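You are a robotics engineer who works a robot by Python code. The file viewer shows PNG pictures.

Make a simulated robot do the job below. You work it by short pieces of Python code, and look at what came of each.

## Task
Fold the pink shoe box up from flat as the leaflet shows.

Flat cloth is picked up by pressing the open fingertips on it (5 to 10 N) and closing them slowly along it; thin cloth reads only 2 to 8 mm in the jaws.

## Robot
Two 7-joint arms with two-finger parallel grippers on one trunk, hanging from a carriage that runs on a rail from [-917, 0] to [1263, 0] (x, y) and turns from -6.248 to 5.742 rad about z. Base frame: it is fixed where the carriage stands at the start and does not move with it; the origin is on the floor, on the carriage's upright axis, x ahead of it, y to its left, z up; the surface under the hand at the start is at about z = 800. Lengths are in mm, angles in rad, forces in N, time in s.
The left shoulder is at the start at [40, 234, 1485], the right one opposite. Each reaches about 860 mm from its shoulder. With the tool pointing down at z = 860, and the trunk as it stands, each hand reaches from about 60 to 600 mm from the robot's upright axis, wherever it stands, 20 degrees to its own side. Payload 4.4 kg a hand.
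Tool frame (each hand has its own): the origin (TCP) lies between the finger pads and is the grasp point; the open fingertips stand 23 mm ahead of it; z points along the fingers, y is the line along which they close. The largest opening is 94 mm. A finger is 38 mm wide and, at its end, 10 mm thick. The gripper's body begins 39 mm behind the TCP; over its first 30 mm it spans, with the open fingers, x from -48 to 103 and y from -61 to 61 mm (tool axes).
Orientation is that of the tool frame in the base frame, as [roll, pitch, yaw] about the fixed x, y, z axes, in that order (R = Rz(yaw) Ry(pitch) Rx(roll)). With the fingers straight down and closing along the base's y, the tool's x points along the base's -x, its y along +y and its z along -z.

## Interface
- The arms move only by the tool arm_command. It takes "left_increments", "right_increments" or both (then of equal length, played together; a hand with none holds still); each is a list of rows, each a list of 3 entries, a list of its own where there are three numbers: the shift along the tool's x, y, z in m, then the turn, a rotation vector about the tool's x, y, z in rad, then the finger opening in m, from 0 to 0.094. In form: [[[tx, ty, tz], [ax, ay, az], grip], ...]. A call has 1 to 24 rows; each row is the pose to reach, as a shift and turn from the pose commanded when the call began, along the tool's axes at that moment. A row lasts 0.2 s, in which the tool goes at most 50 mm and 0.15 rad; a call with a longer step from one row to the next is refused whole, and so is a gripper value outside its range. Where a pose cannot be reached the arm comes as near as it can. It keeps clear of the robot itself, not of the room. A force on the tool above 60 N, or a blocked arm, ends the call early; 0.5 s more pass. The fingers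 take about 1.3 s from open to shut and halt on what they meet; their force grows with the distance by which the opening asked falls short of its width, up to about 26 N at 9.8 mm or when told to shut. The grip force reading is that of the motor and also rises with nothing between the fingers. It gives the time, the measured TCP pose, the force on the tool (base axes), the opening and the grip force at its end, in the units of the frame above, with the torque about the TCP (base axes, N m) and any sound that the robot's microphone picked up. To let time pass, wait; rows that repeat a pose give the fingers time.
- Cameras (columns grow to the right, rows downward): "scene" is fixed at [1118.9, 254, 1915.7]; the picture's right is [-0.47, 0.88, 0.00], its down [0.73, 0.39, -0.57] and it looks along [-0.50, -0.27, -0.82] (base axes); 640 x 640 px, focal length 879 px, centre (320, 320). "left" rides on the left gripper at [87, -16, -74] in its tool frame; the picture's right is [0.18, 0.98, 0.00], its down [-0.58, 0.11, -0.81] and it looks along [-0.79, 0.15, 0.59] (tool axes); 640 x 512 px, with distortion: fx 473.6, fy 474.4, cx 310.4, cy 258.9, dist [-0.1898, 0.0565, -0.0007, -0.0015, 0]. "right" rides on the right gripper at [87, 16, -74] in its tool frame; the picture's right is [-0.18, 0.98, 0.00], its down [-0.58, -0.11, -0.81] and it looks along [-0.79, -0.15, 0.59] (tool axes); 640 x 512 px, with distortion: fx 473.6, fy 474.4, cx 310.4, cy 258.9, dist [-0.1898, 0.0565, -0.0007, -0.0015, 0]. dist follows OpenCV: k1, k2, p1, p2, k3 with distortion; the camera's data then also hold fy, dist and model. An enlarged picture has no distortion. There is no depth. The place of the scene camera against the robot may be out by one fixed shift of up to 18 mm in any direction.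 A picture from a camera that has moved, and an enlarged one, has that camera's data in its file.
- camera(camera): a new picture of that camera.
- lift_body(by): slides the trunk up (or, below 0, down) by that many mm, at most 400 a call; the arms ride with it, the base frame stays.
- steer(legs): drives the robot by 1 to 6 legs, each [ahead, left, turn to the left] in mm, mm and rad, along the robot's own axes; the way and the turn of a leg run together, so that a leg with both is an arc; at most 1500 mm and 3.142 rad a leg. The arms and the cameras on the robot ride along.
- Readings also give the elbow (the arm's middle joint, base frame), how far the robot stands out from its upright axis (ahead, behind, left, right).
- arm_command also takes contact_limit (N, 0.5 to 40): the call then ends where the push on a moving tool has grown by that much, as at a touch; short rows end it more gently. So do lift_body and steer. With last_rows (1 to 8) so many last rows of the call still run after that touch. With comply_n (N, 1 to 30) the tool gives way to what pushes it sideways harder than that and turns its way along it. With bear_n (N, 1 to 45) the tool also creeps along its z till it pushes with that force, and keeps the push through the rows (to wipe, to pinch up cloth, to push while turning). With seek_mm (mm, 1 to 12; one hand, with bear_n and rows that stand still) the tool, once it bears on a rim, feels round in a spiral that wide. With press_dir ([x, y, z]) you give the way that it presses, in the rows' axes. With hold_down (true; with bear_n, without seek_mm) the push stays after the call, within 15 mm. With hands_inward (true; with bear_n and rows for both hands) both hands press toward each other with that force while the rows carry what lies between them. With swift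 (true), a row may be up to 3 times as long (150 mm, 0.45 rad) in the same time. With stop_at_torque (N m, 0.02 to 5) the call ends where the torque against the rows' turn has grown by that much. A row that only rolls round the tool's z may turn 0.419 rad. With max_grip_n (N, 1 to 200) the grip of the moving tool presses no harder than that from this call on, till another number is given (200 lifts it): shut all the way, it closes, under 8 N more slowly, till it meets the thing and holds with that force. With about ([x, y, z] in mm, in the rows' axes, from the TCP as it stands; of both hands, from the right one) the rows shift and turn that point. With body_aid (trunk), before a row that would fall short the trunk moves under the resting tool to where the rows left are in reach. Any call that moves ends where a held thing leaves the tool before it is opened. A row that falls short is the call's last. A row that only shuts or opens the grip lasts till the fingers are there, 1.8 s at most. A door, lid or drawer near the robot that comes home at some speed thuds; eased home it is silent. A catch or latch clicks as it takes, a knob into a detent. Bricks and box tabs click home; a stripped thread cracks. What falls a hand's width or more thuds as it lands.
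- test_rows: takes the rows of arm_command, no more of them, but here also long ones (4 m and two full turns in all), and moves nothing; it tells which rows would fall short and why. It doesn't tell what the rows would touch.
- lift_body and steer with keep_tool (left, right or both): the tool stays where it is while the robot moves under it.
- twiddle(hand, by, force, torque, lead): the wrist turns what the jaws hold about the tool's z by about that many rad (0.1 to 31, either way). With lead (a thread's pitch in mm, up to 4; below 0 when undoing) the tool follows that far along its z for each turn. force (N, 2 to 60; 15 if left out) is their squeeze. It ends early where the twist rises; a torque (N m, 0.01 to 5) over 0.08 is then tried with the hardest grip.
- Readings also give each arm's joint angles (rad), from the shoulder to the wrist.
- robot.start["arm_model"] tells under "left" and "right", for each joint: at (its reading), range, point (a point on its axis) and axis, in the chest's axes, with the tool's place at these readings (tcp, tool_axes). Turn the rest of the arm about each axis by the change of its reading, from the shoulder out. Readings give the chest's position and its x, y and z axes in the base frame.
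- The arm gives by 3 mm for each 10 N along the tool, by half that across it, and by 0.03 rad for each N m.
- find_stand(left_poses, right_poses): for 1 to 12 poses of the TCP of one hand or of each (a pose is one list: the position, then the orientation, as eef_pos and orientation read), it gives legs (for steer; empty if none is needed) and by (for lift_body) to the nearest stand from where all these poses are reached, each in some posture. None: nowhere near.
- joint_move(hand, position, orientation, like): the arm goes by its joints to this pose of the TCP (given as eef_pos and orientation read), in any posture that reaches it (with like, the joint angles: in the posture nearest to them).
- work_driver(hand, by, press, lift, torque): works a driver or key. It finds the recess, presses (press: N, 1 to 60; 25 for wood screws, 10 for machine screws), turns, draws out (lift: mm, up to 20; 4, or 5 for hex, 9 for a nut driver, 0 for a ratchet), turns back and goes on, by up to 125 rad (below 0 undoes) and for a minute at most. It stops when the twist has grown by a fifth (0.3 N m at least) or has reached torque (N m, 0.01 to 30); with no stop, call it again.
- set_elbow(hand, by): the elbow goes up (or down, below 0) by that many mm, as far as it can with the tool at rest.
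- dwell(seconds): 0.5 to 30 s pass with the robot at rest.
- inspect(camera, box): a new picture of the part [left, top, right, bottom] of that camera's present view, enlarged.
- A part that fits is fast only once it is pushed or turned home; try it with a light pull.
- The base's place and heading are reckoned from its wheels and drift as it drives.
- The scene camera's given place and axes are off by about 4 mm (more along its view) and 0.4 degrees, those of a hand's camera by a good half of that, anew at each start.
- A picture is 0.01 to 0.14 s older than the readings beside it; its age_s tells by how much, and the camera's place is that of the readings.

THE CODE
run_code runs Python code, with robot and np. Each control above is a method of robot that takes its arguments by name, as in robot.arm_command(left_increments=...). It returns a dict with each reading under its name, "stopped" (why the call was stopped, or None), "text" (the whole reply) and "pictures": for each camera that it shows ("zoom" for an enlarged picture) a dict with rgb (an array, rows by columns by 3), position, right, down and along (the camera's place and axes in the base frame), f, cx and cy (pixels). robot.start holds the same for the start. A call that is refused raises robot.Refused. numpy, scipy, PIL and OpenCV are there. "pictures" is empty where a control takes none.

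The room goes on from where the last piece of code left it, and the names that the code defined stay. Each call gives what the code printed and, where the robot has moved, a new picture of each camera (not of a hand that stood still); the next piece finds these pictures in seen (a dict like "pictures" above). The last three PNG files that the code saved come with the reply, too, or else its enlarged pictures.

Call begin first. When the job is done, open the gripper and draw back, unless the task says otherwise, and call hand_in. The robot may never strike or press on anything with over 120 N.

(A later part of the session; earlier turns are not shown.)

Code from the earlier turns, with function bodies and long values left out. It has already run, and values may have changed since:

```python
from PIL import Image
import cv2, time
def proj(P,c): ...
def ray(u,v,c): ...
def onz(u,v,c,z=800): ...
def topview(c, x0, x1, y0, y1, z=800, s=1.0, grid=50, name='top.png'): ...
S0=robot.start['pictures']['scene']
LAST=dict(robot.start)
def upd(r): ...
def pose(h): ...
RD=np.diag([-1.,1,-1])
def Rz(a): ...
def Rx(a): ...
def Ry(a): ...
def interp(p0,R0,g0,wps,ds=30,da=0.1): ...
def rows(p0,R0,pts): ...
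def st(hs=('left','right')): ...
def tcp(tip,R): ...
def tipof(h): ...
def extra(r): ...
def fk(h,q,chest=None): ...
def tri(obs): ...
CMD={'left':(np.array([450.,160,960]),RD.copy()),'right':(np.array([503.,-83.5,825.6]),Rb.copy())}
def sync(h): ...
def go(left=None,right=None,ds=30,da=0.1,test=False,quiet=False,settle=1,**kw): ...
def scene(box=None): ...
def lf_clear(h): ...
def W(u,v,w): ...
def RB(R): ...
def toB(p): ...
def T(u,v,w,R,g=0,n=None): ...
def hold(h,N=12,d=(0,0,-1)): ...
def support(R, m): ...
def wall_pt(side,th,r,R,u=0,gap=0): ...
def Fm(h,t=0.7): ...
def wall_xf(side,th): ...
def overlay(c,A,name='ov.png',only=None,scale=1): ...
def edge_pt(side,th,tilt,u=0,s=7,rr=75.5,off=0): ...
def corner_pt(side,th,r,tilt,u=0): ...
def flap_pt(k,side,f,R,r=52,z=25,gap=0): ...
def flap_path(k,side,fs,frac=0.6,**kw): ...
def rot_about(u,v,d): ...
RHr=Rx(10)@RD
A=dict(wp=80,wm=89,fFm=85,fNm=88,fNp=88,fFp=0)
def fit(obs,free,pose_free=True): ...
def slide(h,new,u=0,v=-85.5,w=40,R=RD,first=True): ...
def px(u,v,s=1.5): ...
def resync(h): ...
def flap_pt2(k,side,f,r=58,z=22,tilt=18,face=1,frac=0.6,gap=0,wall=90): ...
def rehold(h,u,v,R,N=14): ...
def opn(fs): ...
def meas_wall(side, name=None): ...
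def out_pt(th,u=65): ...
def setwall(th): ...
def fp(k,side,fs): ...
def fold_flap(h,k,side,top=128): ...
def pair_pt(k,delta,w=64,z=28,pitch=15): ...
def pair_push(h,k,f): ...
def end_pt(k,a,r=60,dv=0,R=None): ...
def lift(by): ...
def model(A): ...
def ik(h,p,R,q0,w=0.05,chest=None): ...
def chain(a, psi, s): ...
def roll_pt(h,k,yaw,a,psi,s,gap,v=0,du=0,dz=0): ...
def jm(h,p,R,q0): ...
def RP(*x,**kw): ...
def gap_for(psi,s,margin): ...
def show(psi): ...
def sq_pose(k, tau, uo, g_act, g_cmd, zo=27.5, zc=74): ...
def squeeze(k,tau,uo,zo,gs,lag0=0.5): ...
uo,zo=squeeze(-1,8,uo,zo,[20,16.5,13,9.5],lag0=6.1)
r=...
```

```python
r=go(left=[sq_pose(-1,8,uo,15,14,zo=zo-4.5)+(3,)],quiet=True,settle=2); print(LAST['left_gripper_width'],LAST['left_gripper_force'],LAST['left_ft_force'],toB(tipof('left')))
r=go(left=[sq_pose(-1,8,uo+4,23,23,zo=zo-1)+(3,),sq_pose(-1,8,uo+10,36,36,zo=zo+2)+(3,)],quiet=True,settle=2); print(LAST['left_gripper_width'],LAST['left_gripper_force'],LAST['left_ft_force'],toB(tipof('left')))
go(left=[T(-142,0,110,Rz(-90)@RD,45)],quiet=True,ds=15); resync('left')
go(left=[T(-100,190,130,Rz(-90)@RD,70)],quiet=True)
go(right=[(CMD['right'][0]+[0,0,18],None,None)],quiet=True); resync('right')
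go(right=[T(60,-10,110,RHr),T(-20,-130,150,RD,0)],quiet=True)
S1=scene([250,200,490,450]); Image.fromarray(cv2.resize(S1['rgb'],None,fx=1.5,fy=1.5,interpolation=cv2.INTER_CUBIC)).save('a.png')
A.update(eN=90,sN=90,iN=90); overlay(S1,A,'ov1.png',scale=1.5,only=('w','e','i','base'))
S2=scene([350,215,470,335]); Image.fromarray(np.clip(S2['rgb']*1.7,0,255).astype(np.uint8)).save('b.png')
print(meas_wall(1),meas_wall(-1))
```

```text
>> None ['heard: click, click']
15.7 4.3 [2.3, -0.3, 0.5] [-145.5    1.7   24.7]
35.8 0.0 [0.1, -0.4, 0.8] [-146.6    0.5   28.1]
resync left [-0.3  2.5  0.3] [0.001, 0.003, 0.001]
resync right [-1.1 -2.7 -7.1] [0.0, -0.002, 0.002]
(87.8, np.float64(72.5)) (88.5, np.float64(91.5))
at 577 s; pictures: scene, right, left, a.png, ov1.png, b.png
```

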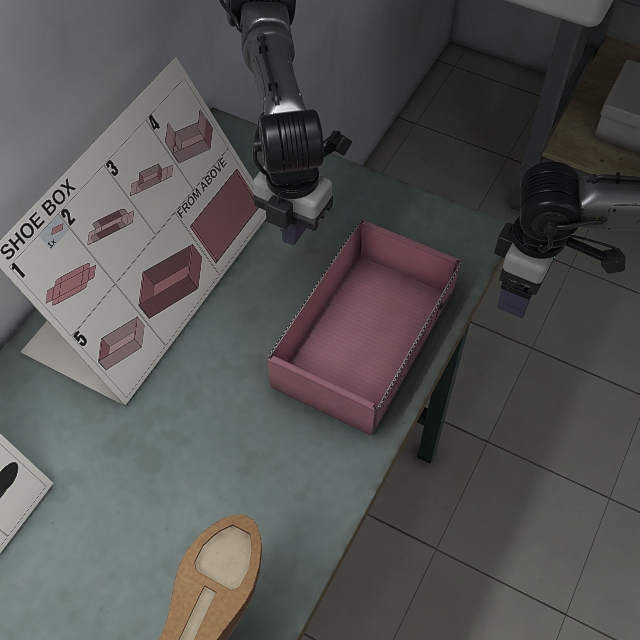

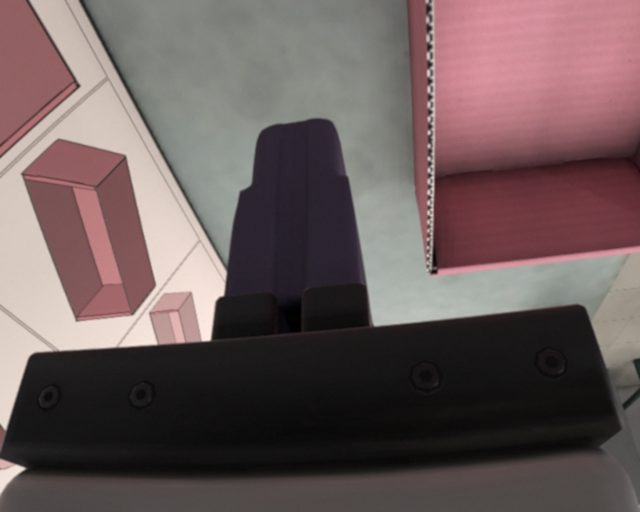

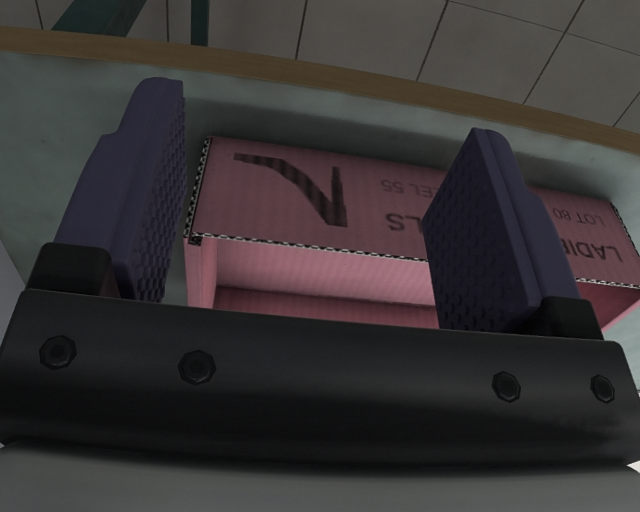

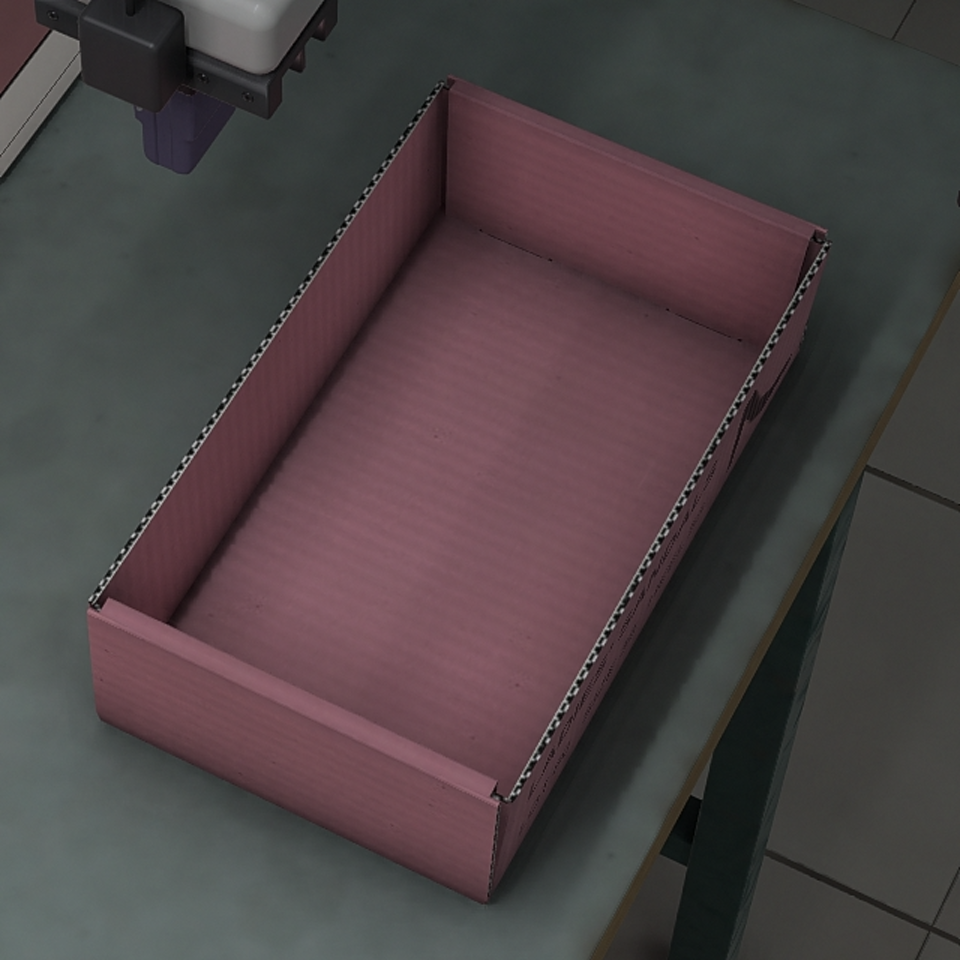

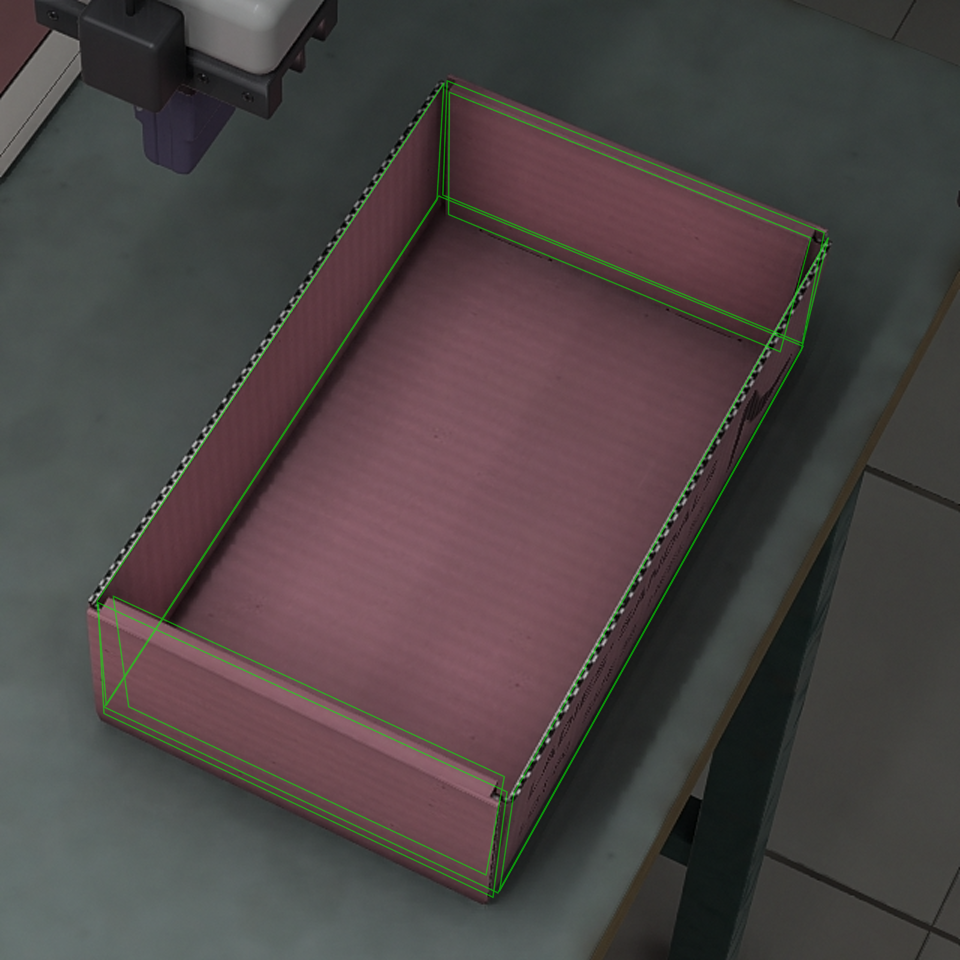

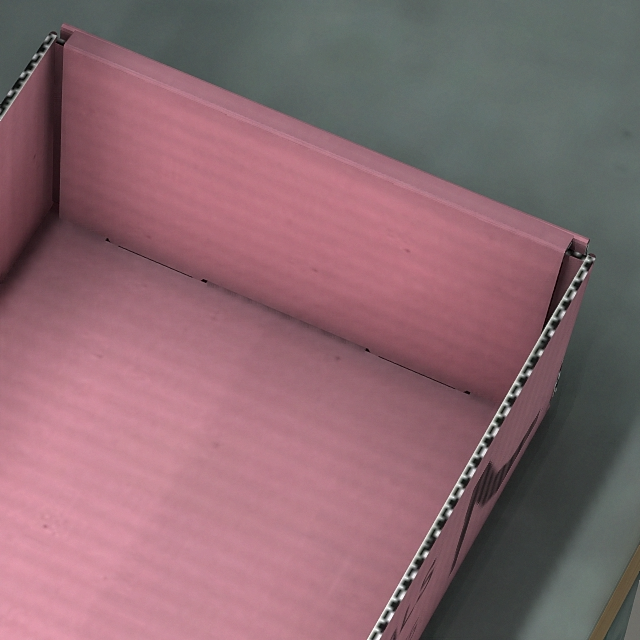

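```python
go(right=[T(10,0,115,RD,94)],quiet=True,settle=6)
c=robot.camera(camera='right')['pictures']['right']
uv=proj(np.array([W(135,-80,2),W(135,80,2),W(135,0,78)]),c); print(uv)
x0,x1=int(uv[:2,0].min()-20),int(uv[:2,0].max()+20); yc=int(uv[:2,1].mean())
r=robot.inspect(camera='right',box=[x0,max(yc-110,0),x1,yc+130]); Image.fromarray(r['pictures']['zoom']['rgb']).save('a.png')
r=upd(robot.dwell(seconds=10)); extra(r)
```

```text
[[226.6 206.1]
 [477.3 174.8]
 [355.4 293.5]]
at 589 s; pictures: scene, right, a.png
```

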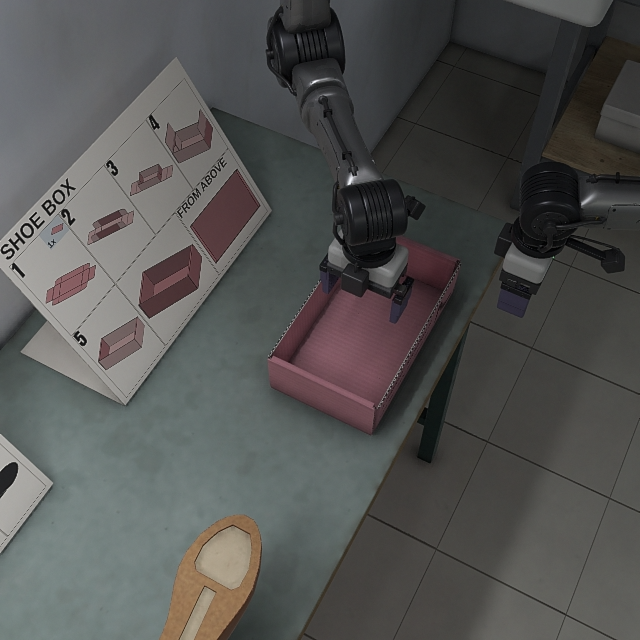

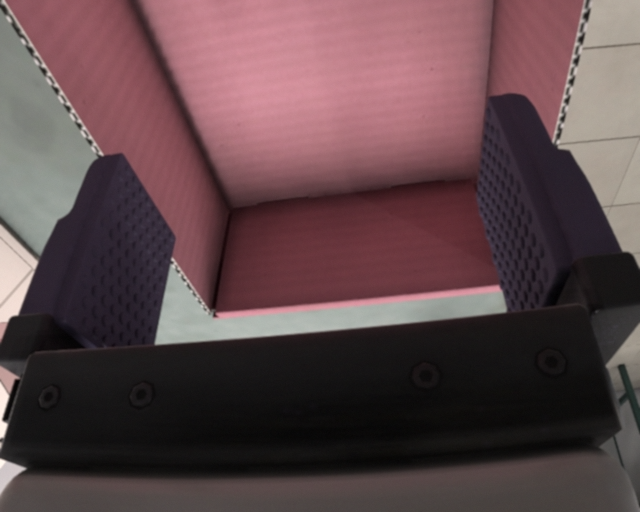

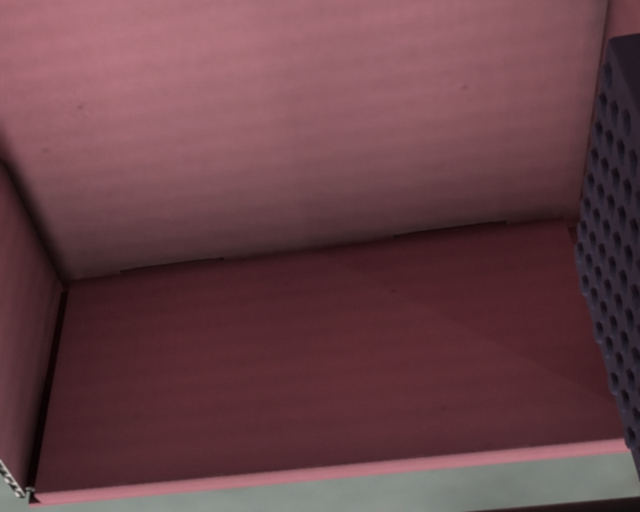

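```python
go(right=[T(10,0,170,RD,94),([330,-190,1050],RD,94)],left=[([360,260,1020],Rz(-90)@RD,94)],settle=4)
r=upd(robot.dwell(seconds=5)); extra(r)
Sf=robot.camera(camera='scene')['pictures']['scene']
a=cv2.GaussianBlur(S0['rgb'].astype(np.float32),(0,0),1); b=cv2.GaussianBlur(Sf['rgb'].astype(np.float32),(0,0),1)
Image.fromarray(np.clip(np.abs(a-b)*4,0,255).astype(np.uint8)).save('diff.png')
S1=scene([250,200,490,450]); Image.fromarray(S1['rgb']).save('a.png'); print(meas_wall(1),meas_wall(-1))
```

```text
L p [ 360.6  256.5 1019.9] tip [360.5 256.5 996.9] z [-0.0, 0.0, -1.0] y [1.0, 0.0, -0.0] F [-0.4, -0.6, -0.6] T [0.02, 0.01, 0.02] w 93.6 0.1 elb [234.7, 549.5, 1263.6] q [-0.09, 1.06, -0.99, 2.4, 0.42, -1.42, -0.37]
R p [ 332.6 -185.8 1048.8] tip [ 332.5 -185.9 1025.8] z [-0.0, -0.01, -1.0] y [0.0, 1.0, -0.01] F [0.1, 0.3, 0.3] T [-0.02, 0.01, -0.03] w 93.8 0.0 elb [93.7, -405.5, 1166.7] q [-0.52, 0.51, -0.55, 2.51, 0.1, -1.8, 0.75]
   err [ 0.6 -3.5 -0.1] [0.001, 0.003, 0.0]
   err [ 2.6  4.2 -1.2] [-0.006, 0.004, -0.003]
(87.8, np.float64(73.5)) (88.5, np.float64(96.8))
at 597 s; pictures: scene, right, left, diff.png, a.png
```

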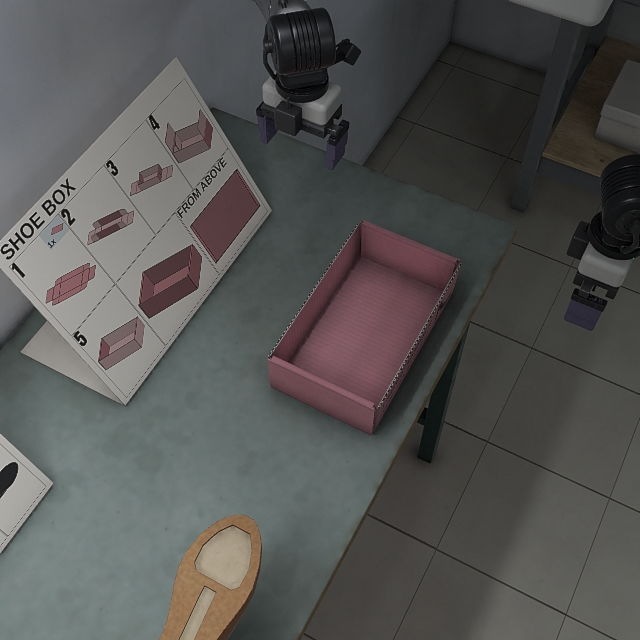

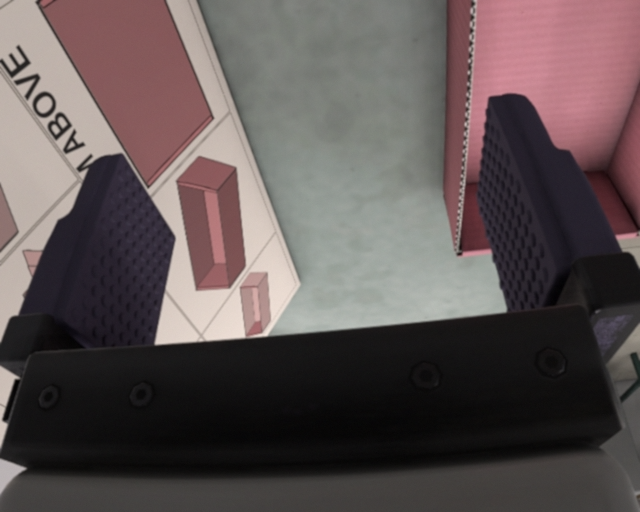

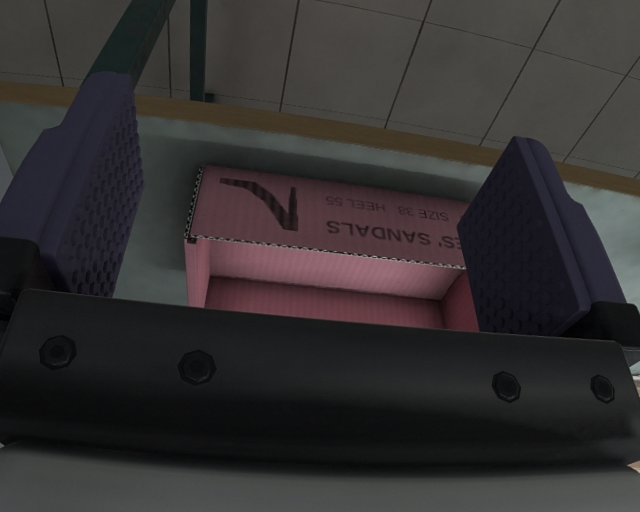

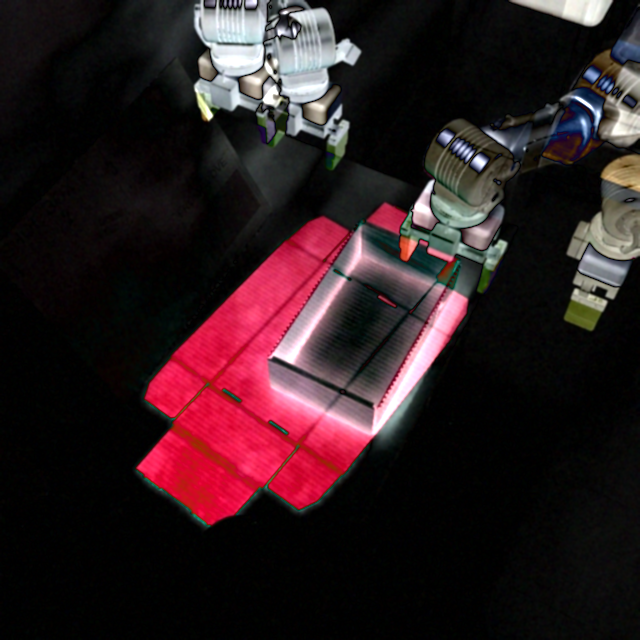

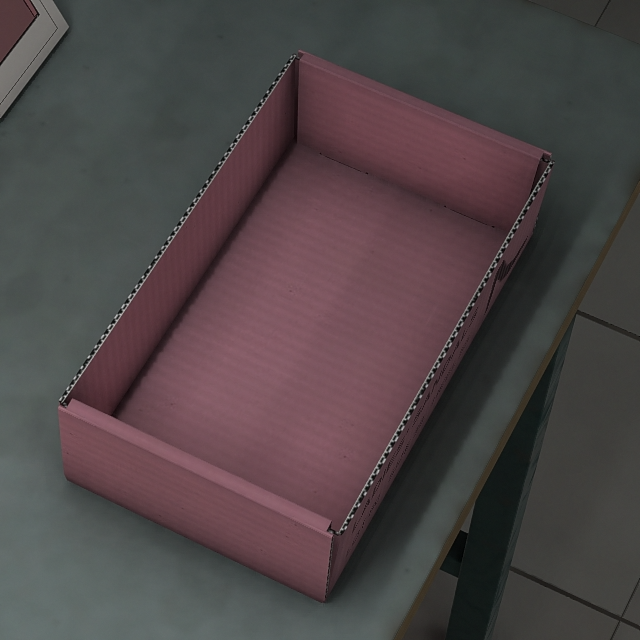

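Request:
hand_in()

```text
Handed in.
```

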